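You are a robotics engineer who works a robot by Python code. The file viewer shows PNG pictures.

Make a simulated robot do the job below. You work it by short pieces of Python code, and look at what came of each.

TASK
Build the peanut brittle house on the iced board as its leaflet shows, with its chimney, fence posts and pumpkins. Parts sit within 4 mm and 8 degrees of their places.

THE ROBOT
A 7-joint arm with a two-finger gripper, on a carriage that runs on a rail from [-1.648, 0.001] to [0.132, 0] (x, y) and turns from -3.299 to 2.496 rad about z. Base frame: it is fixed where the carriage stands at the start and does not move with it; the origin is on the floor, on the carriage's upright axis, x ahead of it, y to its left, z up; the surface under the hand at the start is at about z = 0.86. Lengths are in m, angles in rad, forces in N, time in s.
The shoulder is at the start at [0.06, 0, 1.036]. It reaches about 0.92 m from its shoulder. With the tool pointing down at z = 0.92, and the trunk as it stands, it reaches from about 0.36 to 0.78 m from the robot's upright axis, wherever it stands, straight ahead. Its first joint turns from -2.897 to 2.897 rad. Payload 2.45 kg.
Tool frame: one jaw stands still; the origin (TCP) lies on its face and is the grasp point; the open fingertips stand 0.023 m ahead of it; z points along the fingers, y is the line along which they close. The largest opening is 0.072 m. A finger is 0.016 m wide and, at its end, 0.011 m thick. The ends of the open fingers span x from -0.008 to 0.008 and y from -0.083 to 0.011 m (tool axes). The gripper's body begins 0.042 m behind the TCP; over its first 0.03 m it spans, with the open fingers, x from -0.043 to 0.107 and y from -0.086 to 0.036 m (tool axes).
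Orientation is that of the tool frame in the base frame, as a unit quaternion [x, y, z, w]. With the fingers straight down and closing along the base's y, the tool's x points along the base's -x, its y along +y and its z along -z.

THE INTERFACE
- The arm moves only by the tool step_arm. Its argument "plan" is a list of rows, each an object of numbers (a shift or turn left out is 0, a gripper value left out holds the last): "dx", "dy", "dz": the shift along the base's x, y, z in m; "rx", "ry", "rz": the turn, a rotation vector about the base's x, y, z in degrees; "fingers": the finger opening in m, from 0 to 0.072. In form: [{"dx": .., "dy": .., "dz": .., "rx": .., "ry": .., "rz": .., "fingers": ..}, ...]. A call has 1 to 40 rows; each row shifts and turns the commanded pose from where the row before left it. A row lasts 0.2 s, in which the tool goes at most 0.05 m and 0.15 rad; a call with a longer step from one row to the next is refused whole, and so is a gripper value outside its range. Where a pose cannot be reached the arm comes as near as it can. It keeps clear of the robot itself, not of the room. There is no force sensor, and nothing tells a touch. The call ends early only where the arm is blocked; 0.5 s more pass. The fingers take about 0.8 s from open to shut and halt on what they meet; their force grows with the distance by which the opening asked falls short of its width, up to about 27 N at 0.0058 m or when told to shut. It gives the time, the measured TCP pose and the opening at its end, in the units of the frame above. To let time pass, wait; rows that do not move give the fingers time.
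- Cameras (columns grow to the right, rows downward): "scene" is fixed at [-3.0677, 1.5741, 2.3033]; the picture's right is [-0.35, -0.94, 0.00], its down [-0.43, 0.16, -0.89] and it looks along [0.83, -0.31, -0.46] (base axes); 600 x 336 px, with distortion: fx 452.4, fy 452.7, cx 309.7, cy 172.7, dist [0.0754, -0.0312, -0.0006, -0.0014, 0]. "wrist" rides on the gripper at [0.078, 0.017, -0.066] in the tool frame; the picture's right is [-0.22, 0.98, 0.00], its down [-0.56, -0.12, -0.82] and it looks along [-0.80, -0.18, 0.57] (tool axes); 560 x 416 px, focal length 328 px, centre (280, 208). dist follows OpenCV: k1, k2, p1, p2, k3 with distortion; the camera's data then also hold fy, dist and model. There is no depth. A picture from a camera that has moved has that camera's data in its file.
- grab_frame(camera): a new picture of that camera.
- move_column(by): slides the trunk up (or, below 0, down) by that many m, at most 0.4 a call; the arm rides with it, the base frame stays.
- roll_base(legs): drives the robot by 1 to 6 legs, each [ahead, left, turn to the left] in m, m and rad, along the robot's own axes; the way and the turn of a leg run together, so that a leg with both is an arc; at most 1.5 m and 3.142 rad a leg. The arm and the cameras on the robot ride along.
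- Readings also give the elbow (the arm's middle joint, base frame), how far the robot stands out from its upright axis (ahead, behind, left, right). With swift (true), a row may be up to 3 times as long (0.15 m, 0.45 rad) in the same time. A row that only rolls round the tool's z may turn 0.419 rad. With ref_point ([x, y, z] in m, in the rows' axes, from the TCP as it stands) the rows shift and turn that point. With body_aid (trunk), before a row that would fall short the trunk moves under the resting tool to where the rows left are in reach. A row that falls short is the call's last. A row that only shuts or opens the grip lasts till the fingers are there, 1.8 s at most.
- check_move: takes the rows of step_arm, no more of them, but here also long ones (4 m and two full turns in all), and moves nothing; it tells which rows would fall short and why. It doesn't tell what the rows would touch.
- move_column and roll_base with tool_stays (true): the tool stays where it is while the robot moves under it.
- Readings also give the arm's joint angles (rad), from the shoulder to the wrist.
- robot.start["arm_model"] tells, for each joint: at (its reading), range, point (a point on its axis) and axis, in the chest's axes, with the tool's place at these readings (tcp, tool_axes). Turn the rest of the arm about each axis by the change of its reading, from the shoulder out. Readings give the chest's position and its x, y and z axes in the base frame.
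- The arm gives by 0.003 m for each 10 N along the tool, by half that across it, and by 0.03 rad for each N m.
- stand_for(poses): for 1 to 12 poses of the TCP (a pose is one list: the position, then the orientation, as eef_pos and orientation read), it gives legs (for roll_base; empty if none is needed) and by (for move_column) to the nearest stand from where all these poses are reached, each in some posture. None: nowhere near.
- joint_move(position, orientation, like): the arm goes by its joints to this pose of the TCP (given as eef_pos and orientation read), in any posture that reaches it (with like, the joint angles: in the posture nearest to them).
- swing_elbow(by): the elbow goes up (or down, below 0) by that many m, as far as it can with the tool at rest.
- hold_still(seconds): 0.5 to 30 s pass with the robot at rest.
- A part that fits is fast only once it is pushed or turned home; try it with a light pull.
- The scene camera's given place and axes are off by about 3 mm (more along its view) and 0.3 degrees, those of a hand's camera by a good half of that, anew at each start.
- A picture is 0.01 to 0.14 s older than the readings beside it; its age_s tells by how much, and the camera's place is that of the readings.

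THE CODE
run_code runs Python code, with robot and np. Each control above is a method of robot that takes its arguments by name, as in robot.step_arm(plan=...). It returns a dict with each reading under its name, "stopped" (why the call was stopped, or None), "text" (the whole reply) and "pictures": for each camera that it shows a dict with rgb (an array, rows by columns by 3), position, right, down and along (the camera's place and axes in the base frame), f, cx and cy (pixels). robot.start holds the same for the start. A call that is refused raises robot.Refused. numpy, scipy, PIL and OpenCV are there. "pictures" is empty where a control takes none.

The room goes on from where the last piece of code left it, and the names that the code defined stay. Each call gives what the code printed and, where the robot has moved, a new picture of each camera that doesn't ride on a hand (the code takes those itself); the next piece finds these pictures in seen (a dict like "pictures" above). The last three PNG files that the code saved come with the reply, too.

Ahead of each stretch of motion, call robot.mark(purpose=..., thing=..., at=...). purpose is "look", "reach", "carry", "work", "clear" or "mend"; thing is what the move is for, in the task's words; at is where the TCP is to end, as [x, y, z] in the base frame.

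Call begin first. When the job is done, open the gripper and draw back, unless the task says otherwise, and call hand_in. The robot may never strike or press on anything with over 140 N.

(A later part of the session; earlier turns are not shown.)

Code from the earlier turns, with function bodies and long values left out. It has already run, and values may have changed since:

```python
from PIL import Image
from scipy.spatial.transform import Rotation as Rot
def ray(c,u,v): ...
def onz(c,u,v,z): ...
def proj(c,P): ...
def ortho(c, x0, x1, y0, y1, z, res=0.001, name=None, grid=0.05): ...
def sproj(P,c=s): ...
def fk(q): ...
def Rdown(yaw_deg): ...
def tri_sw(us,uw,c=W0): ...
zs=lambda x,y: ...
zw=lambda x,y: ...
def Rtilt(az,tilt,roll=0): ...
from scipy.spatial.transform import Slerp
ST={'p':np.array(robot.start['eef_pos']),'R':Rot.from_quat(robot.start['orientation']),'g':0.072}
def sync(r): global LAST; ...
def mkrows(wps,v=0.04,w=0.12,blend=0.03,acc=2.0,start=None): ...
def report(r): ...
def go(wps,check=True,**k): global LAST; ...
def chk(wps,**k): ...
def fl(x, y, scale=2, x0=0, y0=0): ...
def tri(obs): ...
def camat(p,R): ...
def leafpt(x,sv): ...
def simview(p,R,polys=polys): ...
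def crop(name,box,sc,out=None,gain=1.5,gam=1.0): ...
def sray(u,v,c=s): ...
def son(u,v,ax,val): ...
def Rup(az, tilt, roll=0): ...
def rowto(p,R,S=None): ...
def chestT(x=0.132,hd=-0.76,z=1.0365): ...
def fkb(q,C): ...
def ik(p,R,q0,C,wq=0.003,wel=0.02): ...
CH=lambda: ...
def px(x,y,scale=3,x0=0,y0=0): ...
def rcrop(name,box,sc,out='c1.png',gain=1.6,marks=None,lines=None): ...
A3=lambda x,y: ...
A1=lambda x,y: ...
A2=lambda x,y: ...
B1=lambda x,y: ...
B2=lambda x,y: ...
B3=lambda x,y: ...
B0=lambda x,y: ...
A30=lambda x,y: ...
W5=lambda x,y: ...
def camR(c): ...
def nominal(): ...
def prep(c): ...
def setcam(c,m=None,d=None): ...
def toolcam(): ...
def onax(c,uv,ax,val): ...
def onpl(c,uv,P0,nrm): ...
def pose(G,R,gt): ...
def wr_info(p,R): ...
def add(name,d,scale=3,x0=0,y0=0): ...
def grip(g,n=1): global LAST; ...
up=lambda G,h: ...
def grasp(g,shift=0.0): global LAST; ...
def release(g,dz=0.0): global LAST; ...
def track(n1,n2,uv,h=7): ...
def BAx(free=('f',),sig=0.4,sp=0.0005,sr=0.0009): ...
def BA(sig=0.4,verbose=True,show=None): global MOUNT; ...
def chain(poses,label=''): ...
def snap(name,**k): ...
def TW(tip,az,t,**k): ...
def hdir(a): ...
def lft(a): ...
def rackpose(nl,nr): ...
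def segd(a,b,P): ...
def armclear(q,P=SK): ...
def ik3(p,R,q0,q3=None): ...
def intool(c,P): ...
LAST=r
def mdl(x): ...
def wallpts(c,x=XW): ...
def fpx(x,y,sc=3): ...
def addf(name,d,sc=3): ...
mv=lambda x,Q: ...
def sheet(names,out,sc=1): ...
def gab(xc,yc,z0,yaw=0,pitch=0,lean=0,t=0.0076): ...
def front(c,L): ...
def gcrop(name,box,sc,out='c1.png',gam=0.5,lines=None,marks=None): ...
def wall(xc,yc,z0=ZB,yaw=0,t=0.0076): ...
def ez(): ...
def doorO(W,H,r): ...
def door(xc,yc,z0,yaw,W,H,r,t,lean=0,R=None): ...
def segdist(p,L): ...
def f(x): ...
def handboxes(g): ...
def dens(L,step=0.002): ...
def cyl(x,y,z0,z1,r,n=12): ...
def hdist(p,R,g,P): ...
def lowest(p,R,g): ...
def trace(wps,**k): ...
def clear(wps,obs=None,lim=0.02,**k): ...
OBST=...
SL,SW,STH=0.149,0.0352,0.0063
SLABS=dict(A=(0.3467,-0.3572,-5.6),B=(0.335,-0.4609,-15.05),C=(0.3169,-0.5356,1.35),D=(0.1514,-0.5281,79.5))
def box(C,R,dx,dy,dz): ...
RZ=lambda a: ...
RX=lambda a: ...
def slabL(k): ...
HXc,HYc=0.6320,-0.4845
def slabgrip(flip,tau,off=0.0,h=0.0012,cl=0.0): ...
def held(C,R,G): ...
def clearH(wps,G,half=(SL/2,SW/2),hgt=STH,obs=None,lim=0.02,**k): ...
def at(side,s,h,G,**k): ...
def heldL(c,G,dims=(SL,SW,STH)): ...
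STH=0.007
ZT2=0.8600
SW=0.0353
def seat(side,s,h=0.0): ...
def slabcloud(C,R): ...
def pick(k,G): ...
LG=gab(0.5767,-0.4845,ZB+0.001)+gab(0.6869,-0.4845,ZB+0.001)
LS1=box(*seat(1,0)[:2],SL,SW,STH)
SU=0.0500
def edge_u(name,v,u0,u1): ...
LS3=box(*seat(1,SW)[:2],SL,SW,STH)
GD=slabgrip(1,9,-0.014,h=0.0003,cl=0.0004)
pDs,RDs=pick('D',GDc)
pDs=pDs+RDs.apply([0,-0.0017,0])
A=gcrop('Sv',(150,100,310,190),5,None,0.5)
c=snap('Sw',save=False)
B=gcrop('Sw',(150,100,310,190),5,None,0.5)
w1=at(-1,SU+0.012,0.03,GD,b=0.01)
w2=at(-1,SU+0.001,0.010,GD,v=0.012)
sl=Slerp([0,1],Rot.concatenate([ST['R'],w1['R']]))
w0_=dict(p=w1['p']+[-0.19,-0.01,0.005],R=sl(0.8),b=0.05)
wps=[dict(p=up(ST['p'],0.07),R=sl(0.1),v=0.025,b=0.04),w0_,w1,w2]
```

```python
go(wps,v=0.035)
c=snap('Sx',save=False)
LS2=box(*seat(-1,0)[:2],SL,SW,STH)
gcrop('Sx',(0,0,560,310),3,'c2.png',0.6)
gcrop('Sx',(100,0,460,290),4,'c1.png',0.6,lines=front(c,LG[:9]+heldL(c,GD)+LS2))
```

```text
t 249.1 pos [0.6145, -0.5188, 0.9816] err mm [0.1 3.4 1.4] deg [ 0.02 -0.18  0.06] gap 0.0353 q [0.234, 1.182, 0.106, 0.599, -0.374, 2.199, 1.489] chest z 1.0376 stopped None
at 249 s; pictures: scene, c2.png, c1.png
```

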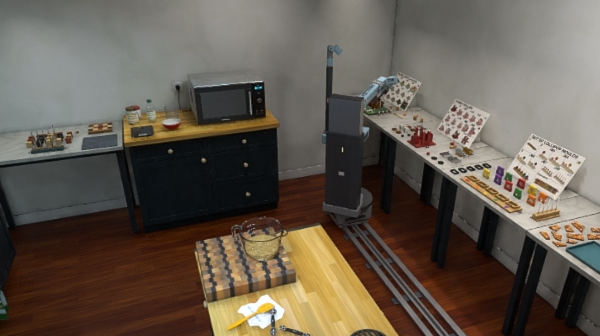

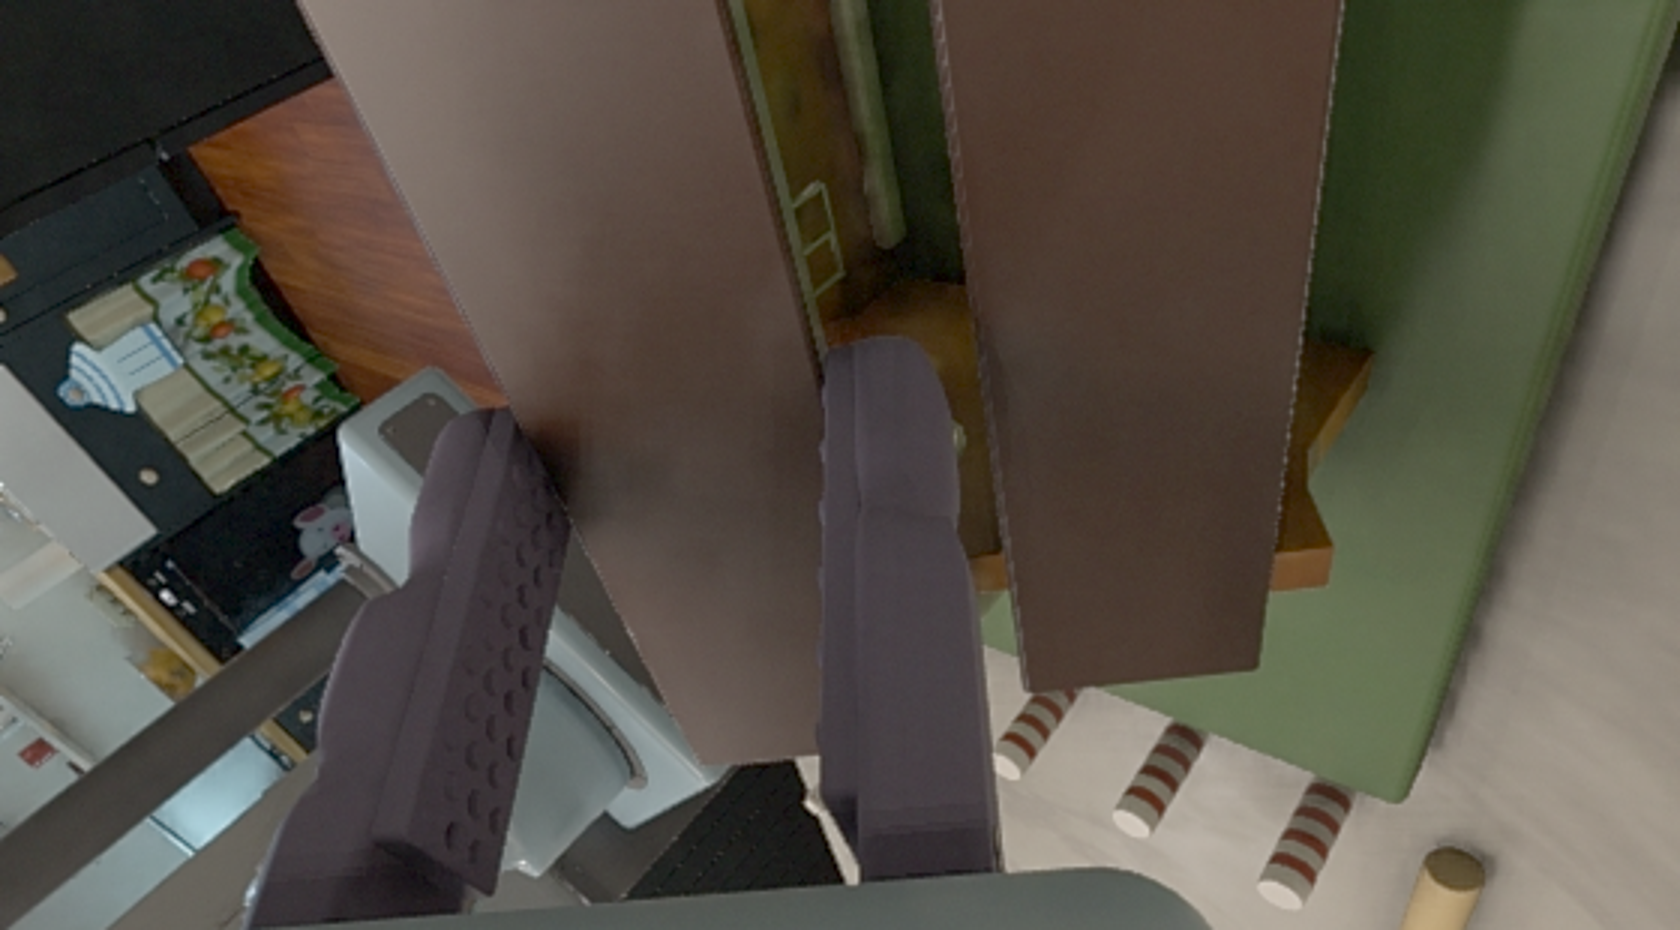

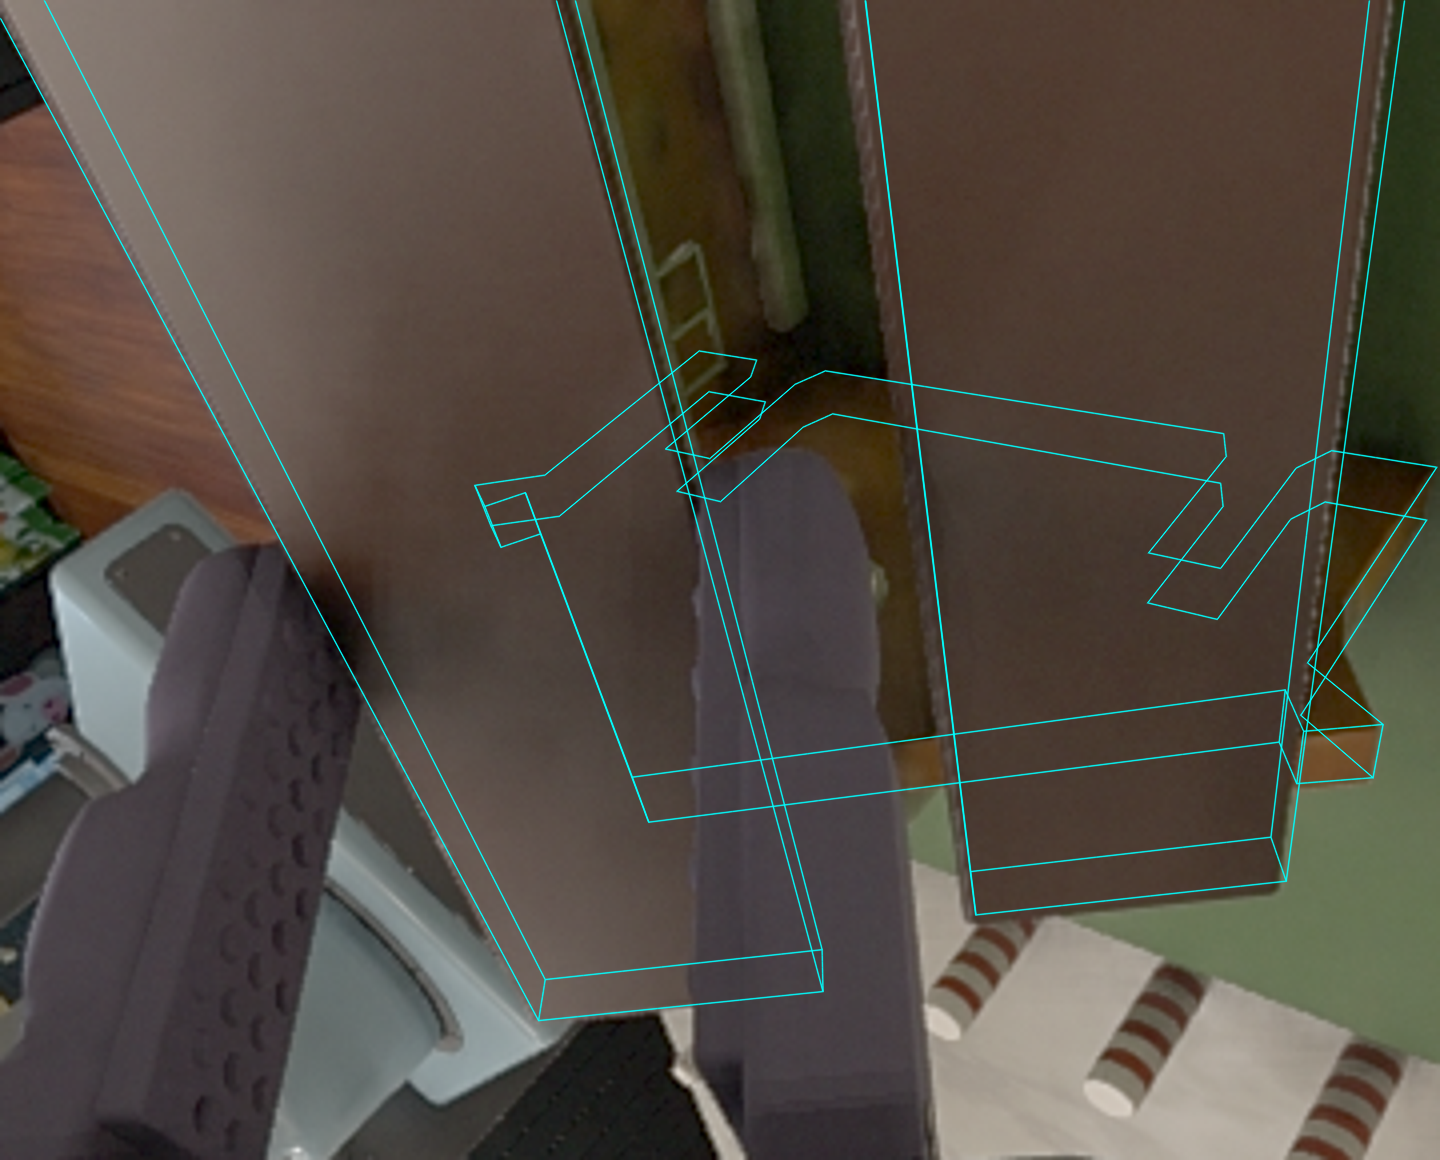

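```python
go([at(-1,SU-0.0003,0.0003,GD,v=0.005)])
c=snap('Sy',save=False)
A=gcrop('Sy',(130,0,460,290),3,None,0.6)
robot.mark(purpose='clear',thing='second upper roof slab',at=at(-1,SU+0.012,0.035,GD)['p'].tolist())
release(0.0445)
c=snap('Sz',save=False)
B=gcrop('Sz',(130,0,460,290),3,None,0.6)
Image.fromarray(np.hstack([A,B])).save('c1.png')
```

```text
t 250.1 pos [0.6136, -0.5174, 0.9759] err mm [-0.8  0.2  4.3] deg [ 0.25 -0.04  0.01] gap 0.0353 q [0.234, 1.171, 0.108, 0.646, -0.342, 2.147, 1.508] chest z 1.0377 stopped None
t 250.6 pos [0.6147, -0.5175, 0.9729] err mm [0.3 0.1 1.3] deg [-0.11 -0.02 -0.02] gap 0.0444 q [0.234, 1.166, 0.105, 0.656, -0.337, 2.131, 1.515] chest z 1.0376 stopped None
at 251 s; pictures: scene, c1.png
```

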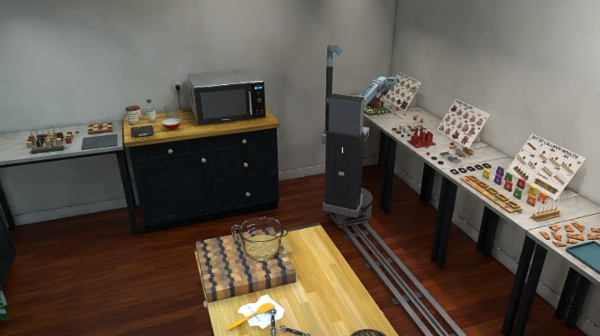

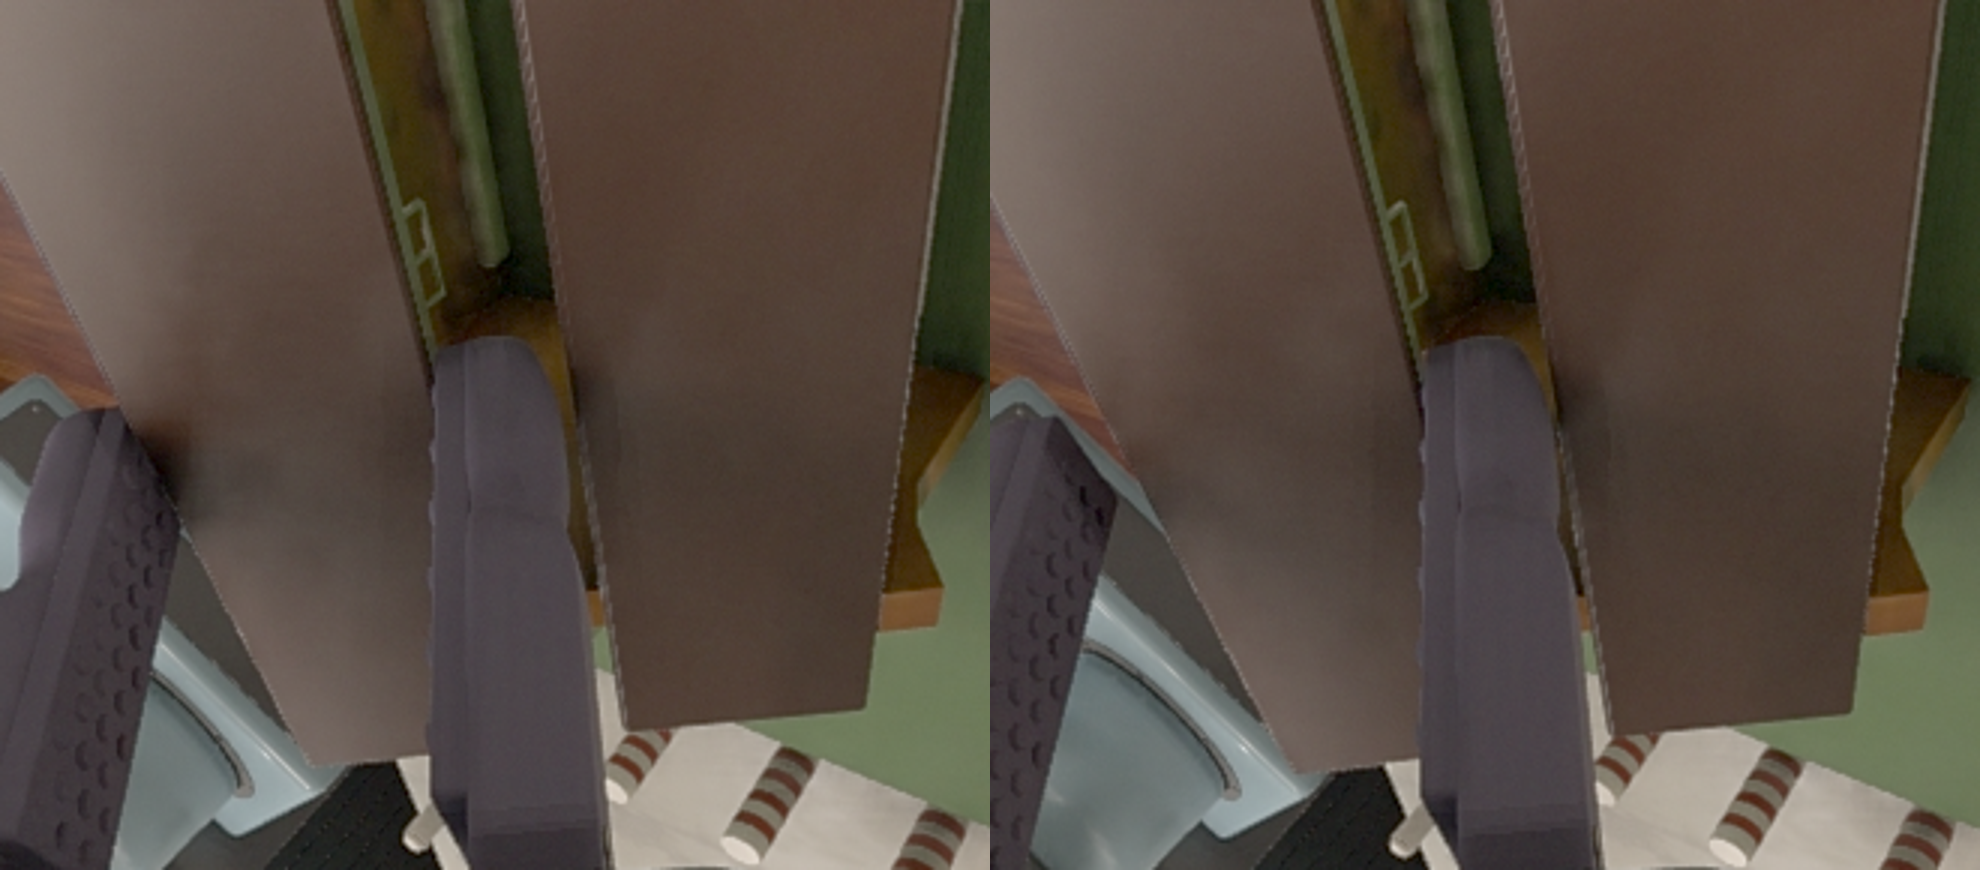

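```python
go([at(-1,SU,0.012,GD,v=0.01,b=0.003),at(-1,SU+0.024,0.045,GD,v=0.025)])
c=snap('Sza',save=False)
LS4=box(*seat(-1,SW)[:2],SL,SW,STH)
gcrop('Sza',(0,0,560,310),3,'c2.png',0.6)
gcrop('Sza',(100,0,460,290),4,'c1.png',0.6,lines=front(c,LS2+LS4+LS3))
```

```text
t 252.0 pos [0.6139, -0.5227, 1.0237] err mm [-0.5  1.2  1.6] deg [-0.11 -0.02 -0.02] gap 0.0444 q [0.225, 1.18, 0.087, 0.471, -0.482, 2.402, 1.407] chest z 1.0376 stopped None
at 252 s; pictures: scene, c2.png, c1.png
```

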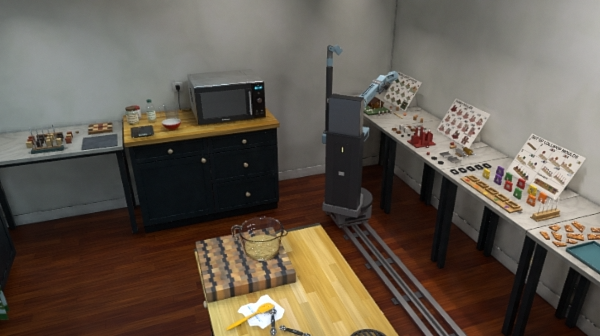

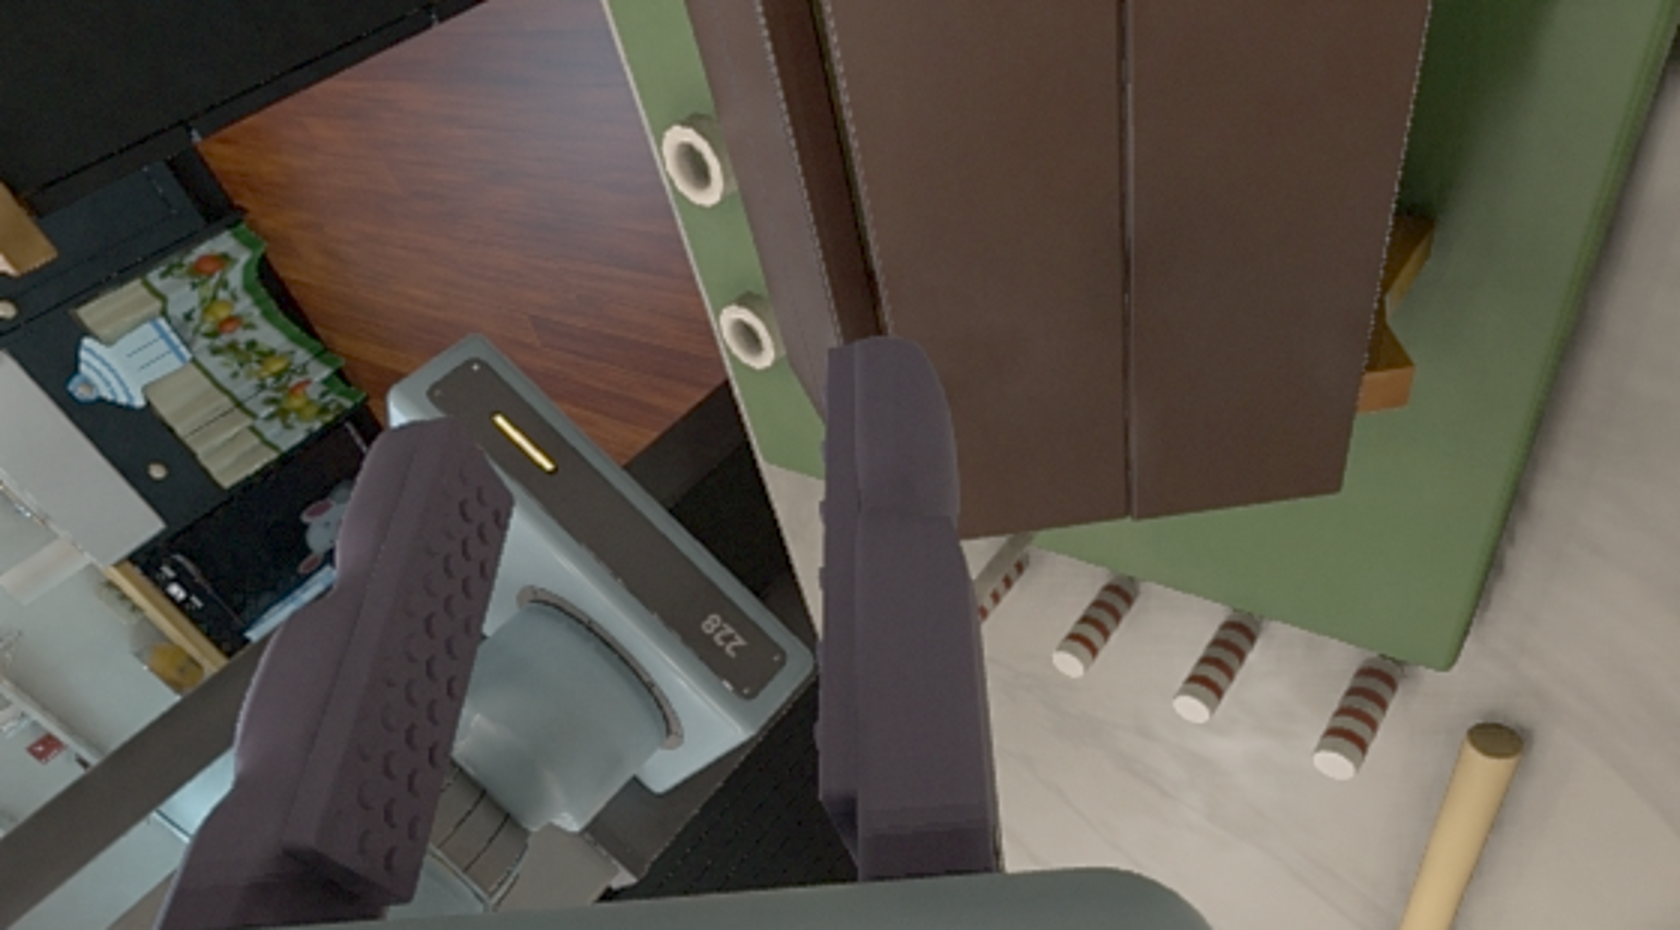

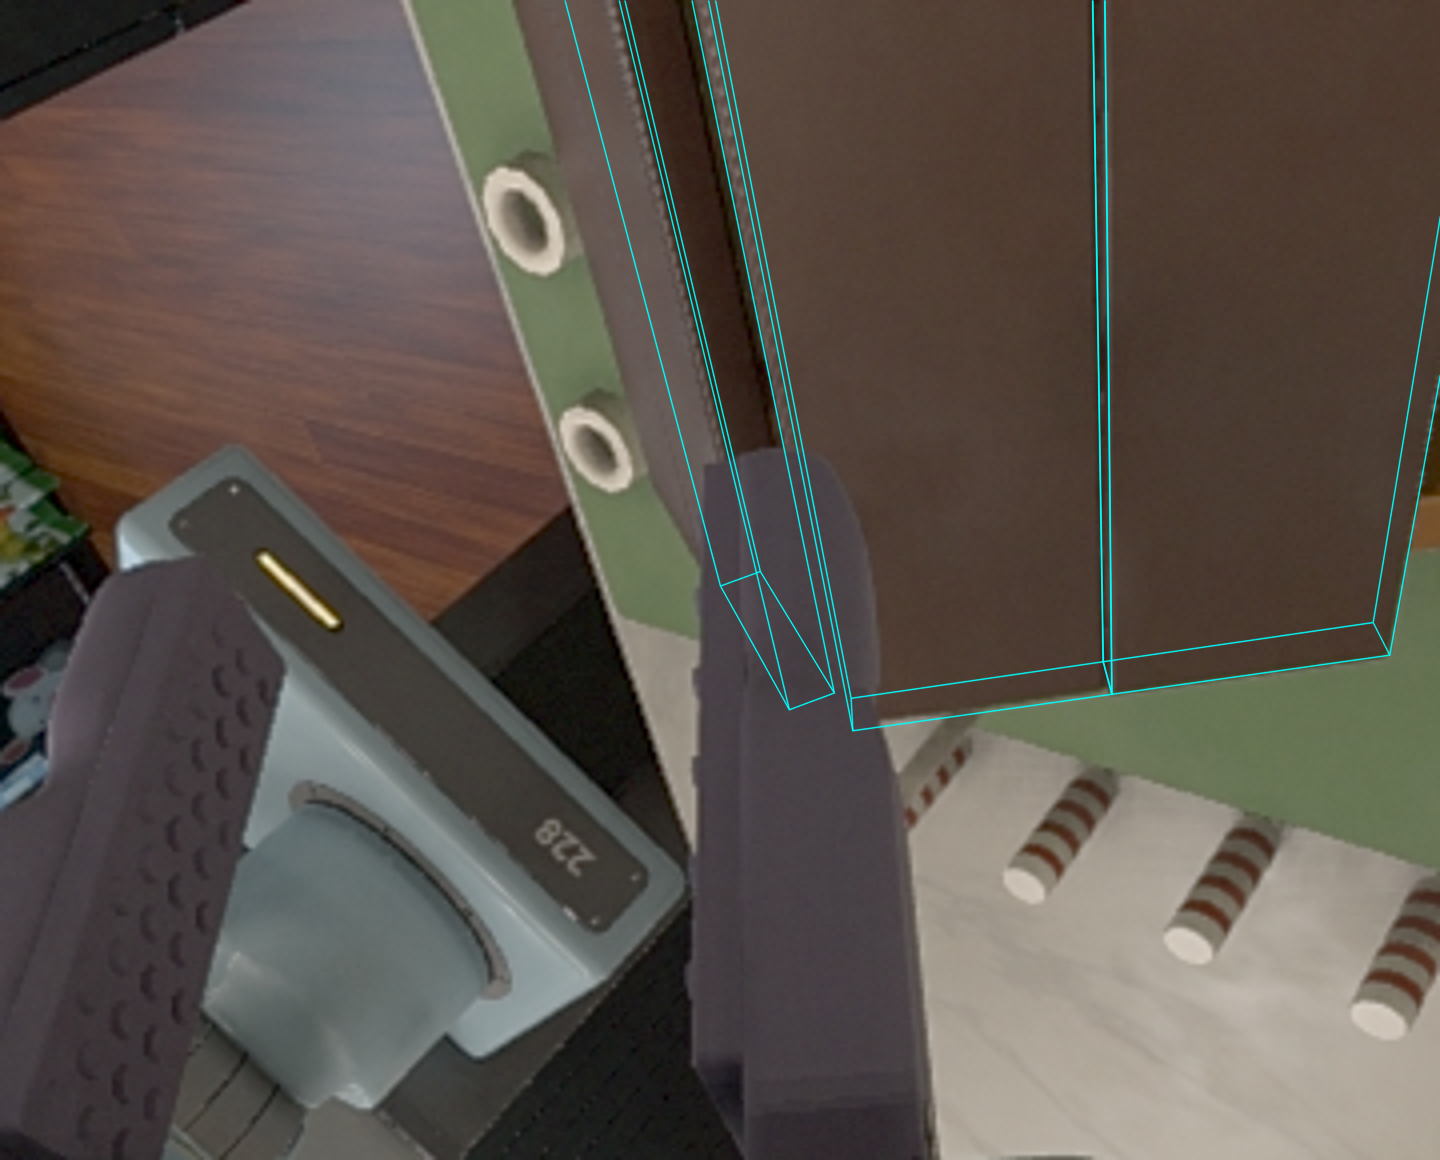

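```python
OBST['slab4']=slabcloud(*seat(-1,SW)[:2])
STK=np.array([0.3587,-0.5842,ZT2]);aS=0.84;SD=0.012
RS=Rdown(-180+aS)
def stickgrip(h,cl): return np.array([0,-(SD/2+cl),h+0.023]),Rdown(-180)
pK,RS=held(STK,RZ(aS),stickgrip(0.0003,0.0025))
OBST.pop('stick')
OBST['pumpkins']=np.concatenate([cyl(x,y,ZT2,0.881,0.013) for x,y in ((0.578,-0.633),(0.36,-0.655),(0.28,-0.73))])
sl=Slerp([0,1],Rot.concatenate([ST['R'],RS]))
wps=[dict(p=[0.47,-0.56,1.01],R=sl(0.6),g=0.024,b=0.06),dict(p=up(pK,0.075),R=RS,b=0.03),dict(p=up(pK,0.036),v=0.025)]
clear(wps,lim=0.035);r=chk(wps)
def stickL(C,R,d=None):
    d=d or SD;t=np.linspace(0,2*np.pi,17)
    ring=lambda x:np.array(C)+R.apply(np.c_[np.full(17,x),d/2*np.cos(t),d/2+d/2*np.sin(t)])
    return [ring(-SL/2),ring(SL/2)]
gcrop('So',(30,0,260,260),5,'c1.png',0.6,lines=stickL(STK,RZ(aS)))
```

```text
clearance:  | lowest z 0.8963
11 rows
every row is in reach
at 252 s; pictures: scene, c1.png
```

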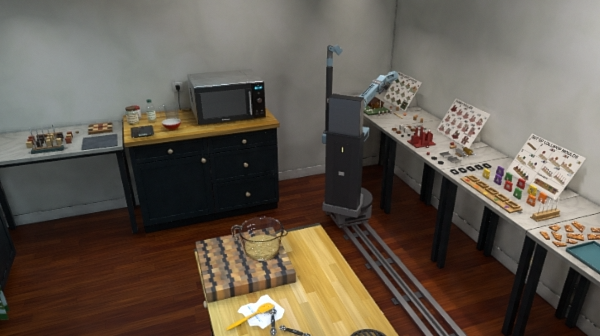

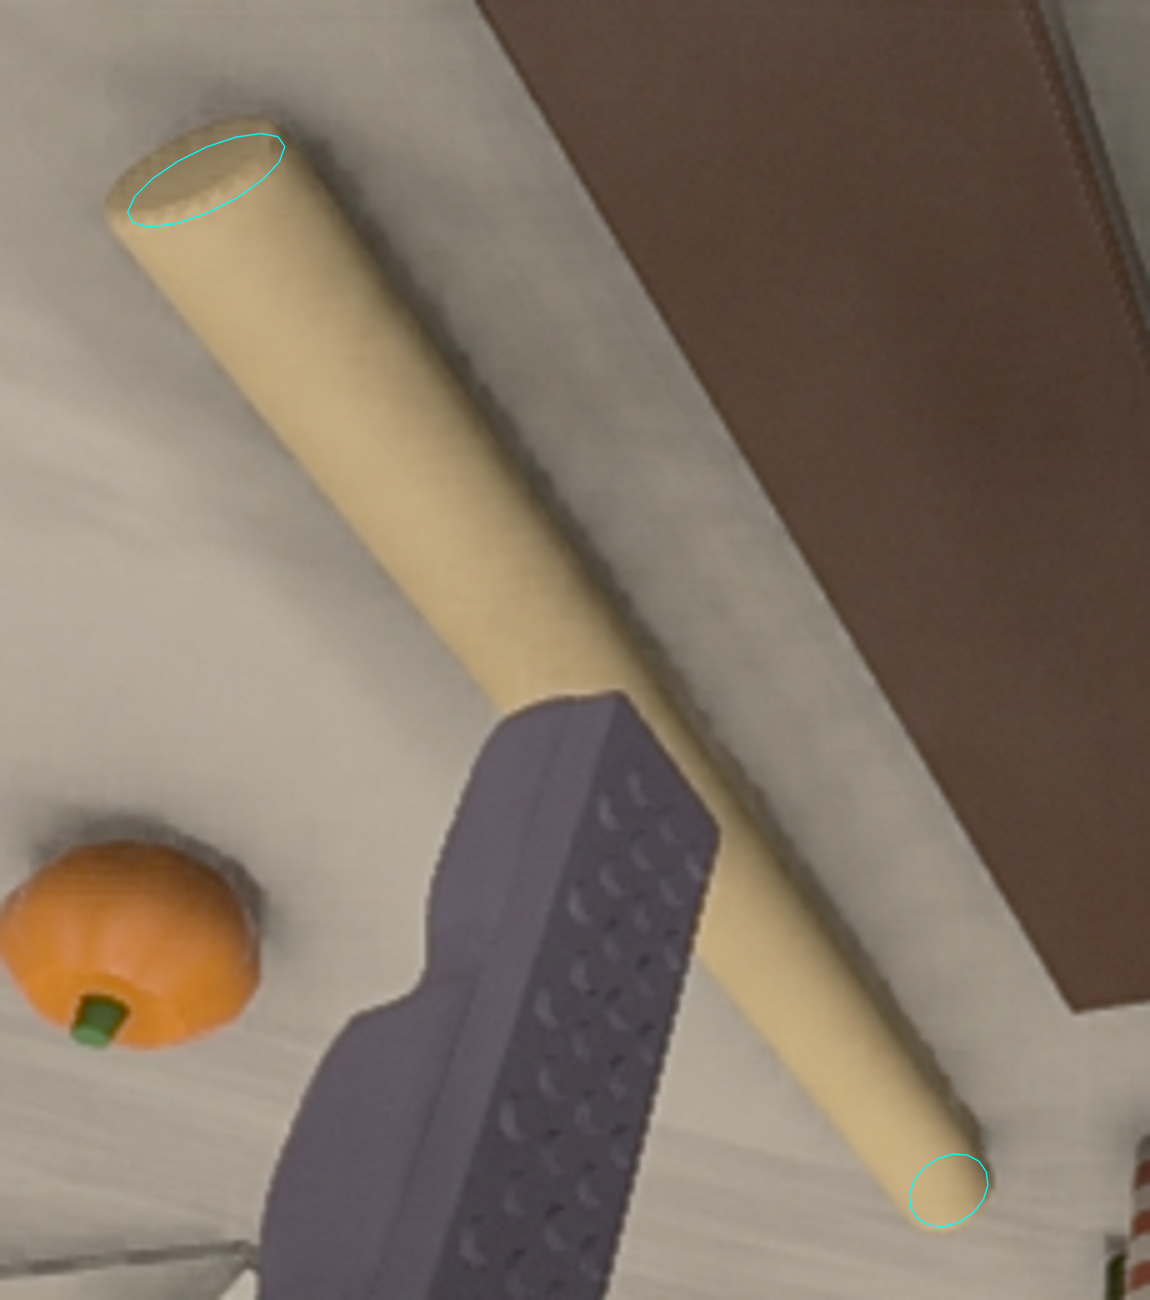

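```python
SD=0.0138;STK=np.array([0.3582,-0.5845,ZT2])
pK,RS=held(STK,RZ(aS),stickgrip(0.0003,0.0025))
wps=[dict(p=[0.47,-0.56,1.01],R=sl(0.6),g=0.024,b=0.06),dict(p=up(pK,0.075),R=RS,b=0.03),dict(p=up(pK,0.036),v=0.025)]
robot.mark(purpose='reach',thing='ridge stick',at=pK.tolist())
go(wps)
c=snap('Ka',save=False)
def stickS(C,R):
    return stickL(C,R)+[np.array([np.array(C)+R.apply([x,s*SD/2,SD/2]) for x in (-SL/2,SL/2)]) for s in (-1,1)]
gcrop('Ka',(0,0,560,310),3,'c1.png',0.6,lines=front(c,stickS(STK,RZ(aS))))
```

```text
t 254.6 pos [0.3584, -0.5946, 0.9205] err mm [ 0.1 -0.7  1.2] deg [-0.34 -0.   -0.04] gap 0.0239 q [0.482, 0.796, -0.024, 1.517, -0.234, 0.962, 1.609] chest z 1.0363 stopped None
at 255 s; pictures: scene, c1.png
```

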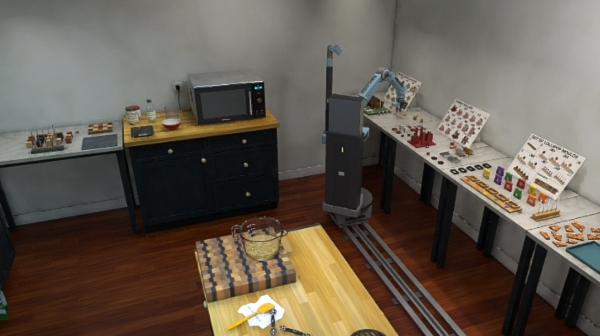

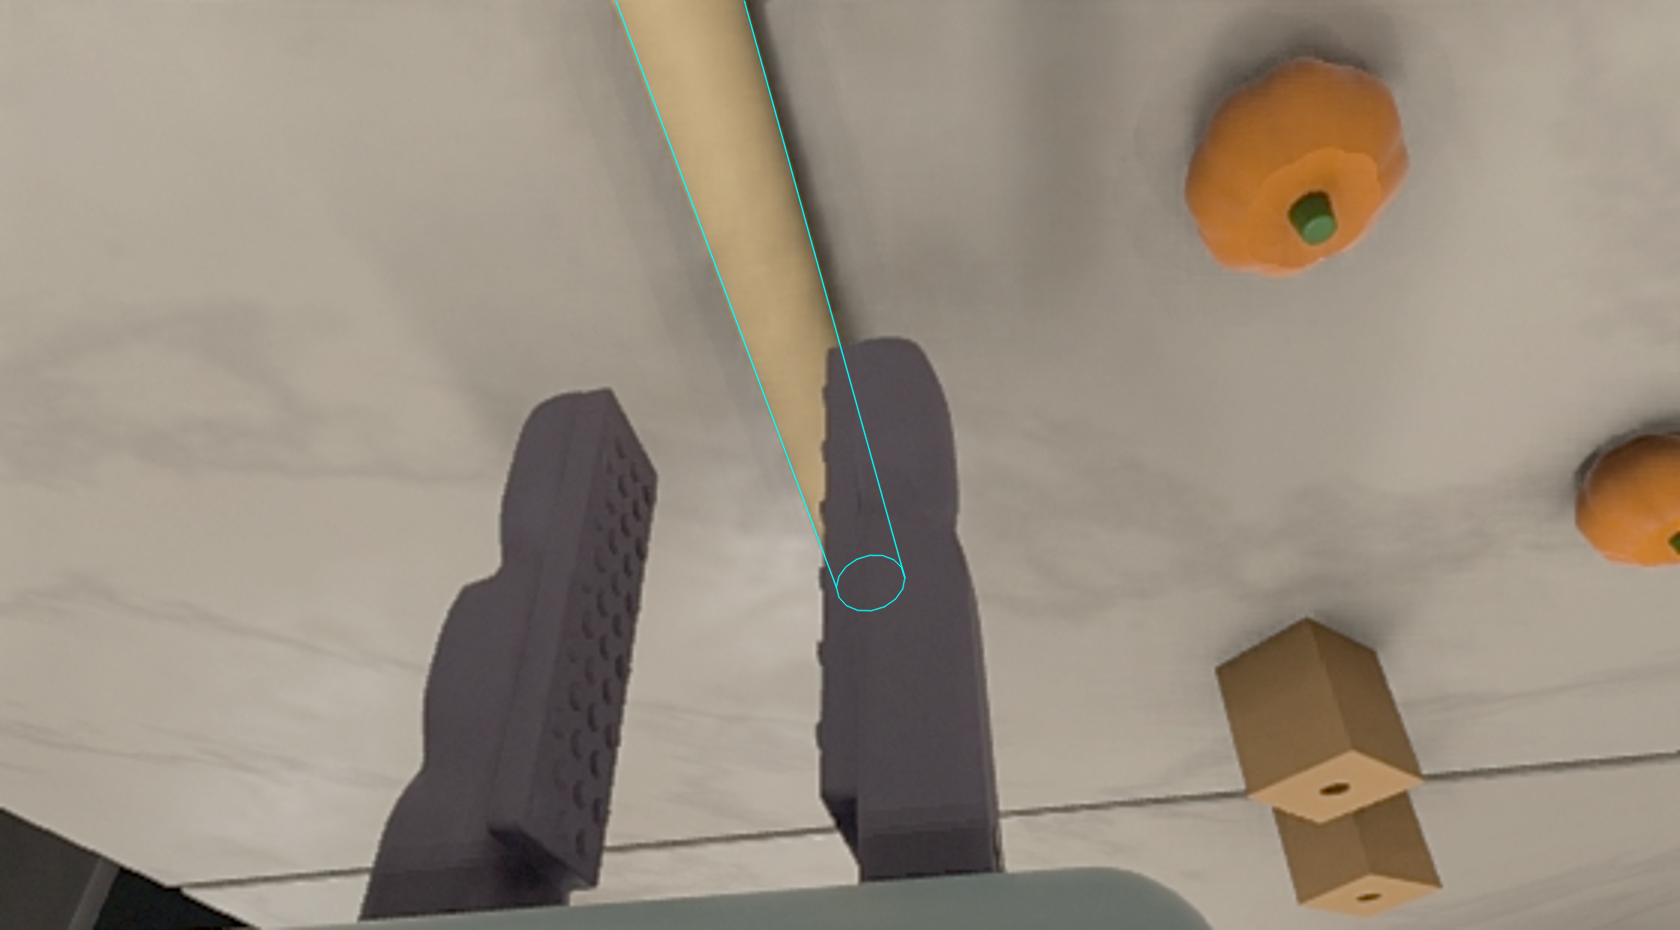

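```python
go([dict(p=pK,v=0.014)])
grasp(0.006,0.0027)
c=snap('Kb',save=False)
A=gcrop('Kb',(170,0,340,280),4,None,0.6)
GK=stickgrip(0.0012,0.0002)
KF=np.array([HXc,HYc,0.9734-SD/2]);pKF,RKF=held(KF,RZ(0),GK)
robot.mark(purpose='carry',thing='ridge stick',at=pKF.tolist())
go([dict(p=up(ST['p'],0.012),v=0.008)])
if LAST['finger_gap']>0.012:
    wps=[dict(p=[0.38,-0.585,1.02],b=0.05,v=0.03),dict(p=up(pKF,0.036),R=RKF,b=0.02),dict(p=up(pKF,0.010),v=0.015)]
    clear(wps,lim=0.03);clearH(wps,GK,half=(SL/2,SD/2),hgt=SD,lim=0.03)
c=snap('Kc',save=False)
B=gcrop('Kc',(170,0,340,280),4,None,0.6,lines=front(c,stickS(c['ptrue']-(c['Rtrue']*GK[1].inv()).apply(GK[0]),c['Rtrue']*GK[1].inv())))
Image.fromarray(np.hstack([A,B])).save('c1.png')
```

```text
t 255.7 pos [0.3584, -0.5928, 0.8847] err mm [0.1 1.1 1.4] deg [-0.34 -0.   -0.04] gap 0.0239 q [0.48, 0.85, -0.028, 1.532, -0.202, 0.878, 1.628] chest z 1.0363 stopped None
t 256.4 pos [0.3575, -0.5903, 0.8848] err mm [-0.8  0.9  1.5] deg [-0.34 -0.   -0.04] gap 0.0129 q [0.48, 0.846, -0.028, 1.541, -0.201, 0.871, 1.632] chest z 1.0362 stopped None
t 257.2 pos [0.3577, -0.5917, 0.8975] err mm [-0.6 -0.5  2.2] deg [-0.34 -0.   -0.04] gap 0.0129 q [0.476, 0.826, -0.031, 1.539, -0.206, 0.899, 1.621] chest z 1.0362 stopped None
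clearance: slab3 7.7 mm (movtip, row 14.0/14); slab4 8.2 mm (fixtip, row 14.0/14) | lowest z 0.8723
held part clearance: gables 12.5 mm (row 14.0/14); skewer 27.1 mm (row 10.7/14); posts 17.8 mm (row 1.7/14); board 25.0 mm (row 1.0/14); slab3 6.5 mm (row 14.0/14); slab4 6.8 mm (row 14.0/14)
at 257 s; pictures: scene, c1.png
```

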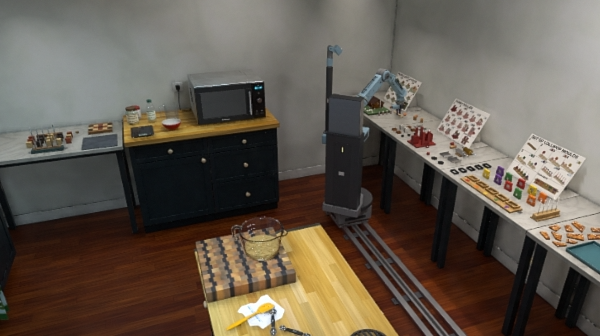

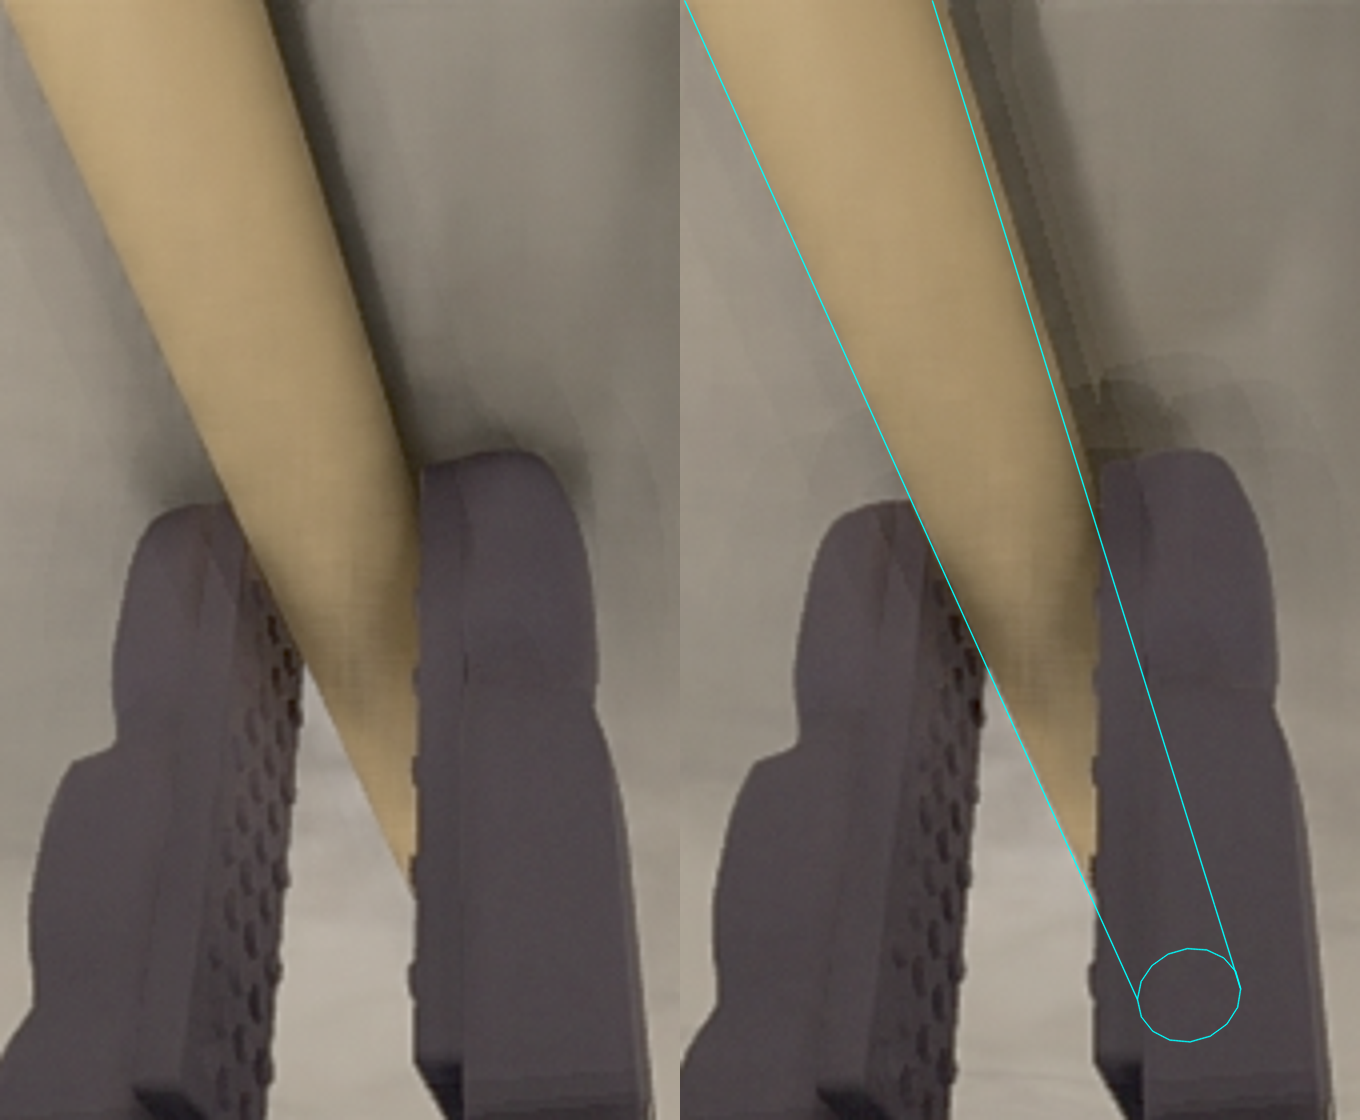

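```python
GK=stickgrip(0.0012,-0.0003);pKF,RKF=held(KF,RZ(0),GK)
wps=[dict(p=[0.37,-0.588,1.02],b=0.05,v=0.03),dict(p=up(pKF,0.036),R=RKF,b=0.02),dict(p=up(pKF,0.010),v=0.015)]
go(wps,v=0.035)
c=snap('Kd',save=False)
gcrop('Kd',(0,0,560,310),3,'c2.png',0.6)
gcrop('Kd',(60,0,500,290),3.5,'c1.png',0.6,lines=front(c,[l for L_ in (LS1,LS2,LS3,LS4) for l in L_[:1]]))
```

```text
t 260.8 pos [0.6317, -0.4898, 1.0027] err mm [-0.3  1.3  2. ] deg [-0.11 -0.   -0.  ] gap 0.0129 q [0.005, 0.845, -0.038, 1.133, -0.36, 1.375, 1.962] chest z 1.0358 stopped None
at 261 s; pictures: scene, c2.png, c1.png
```

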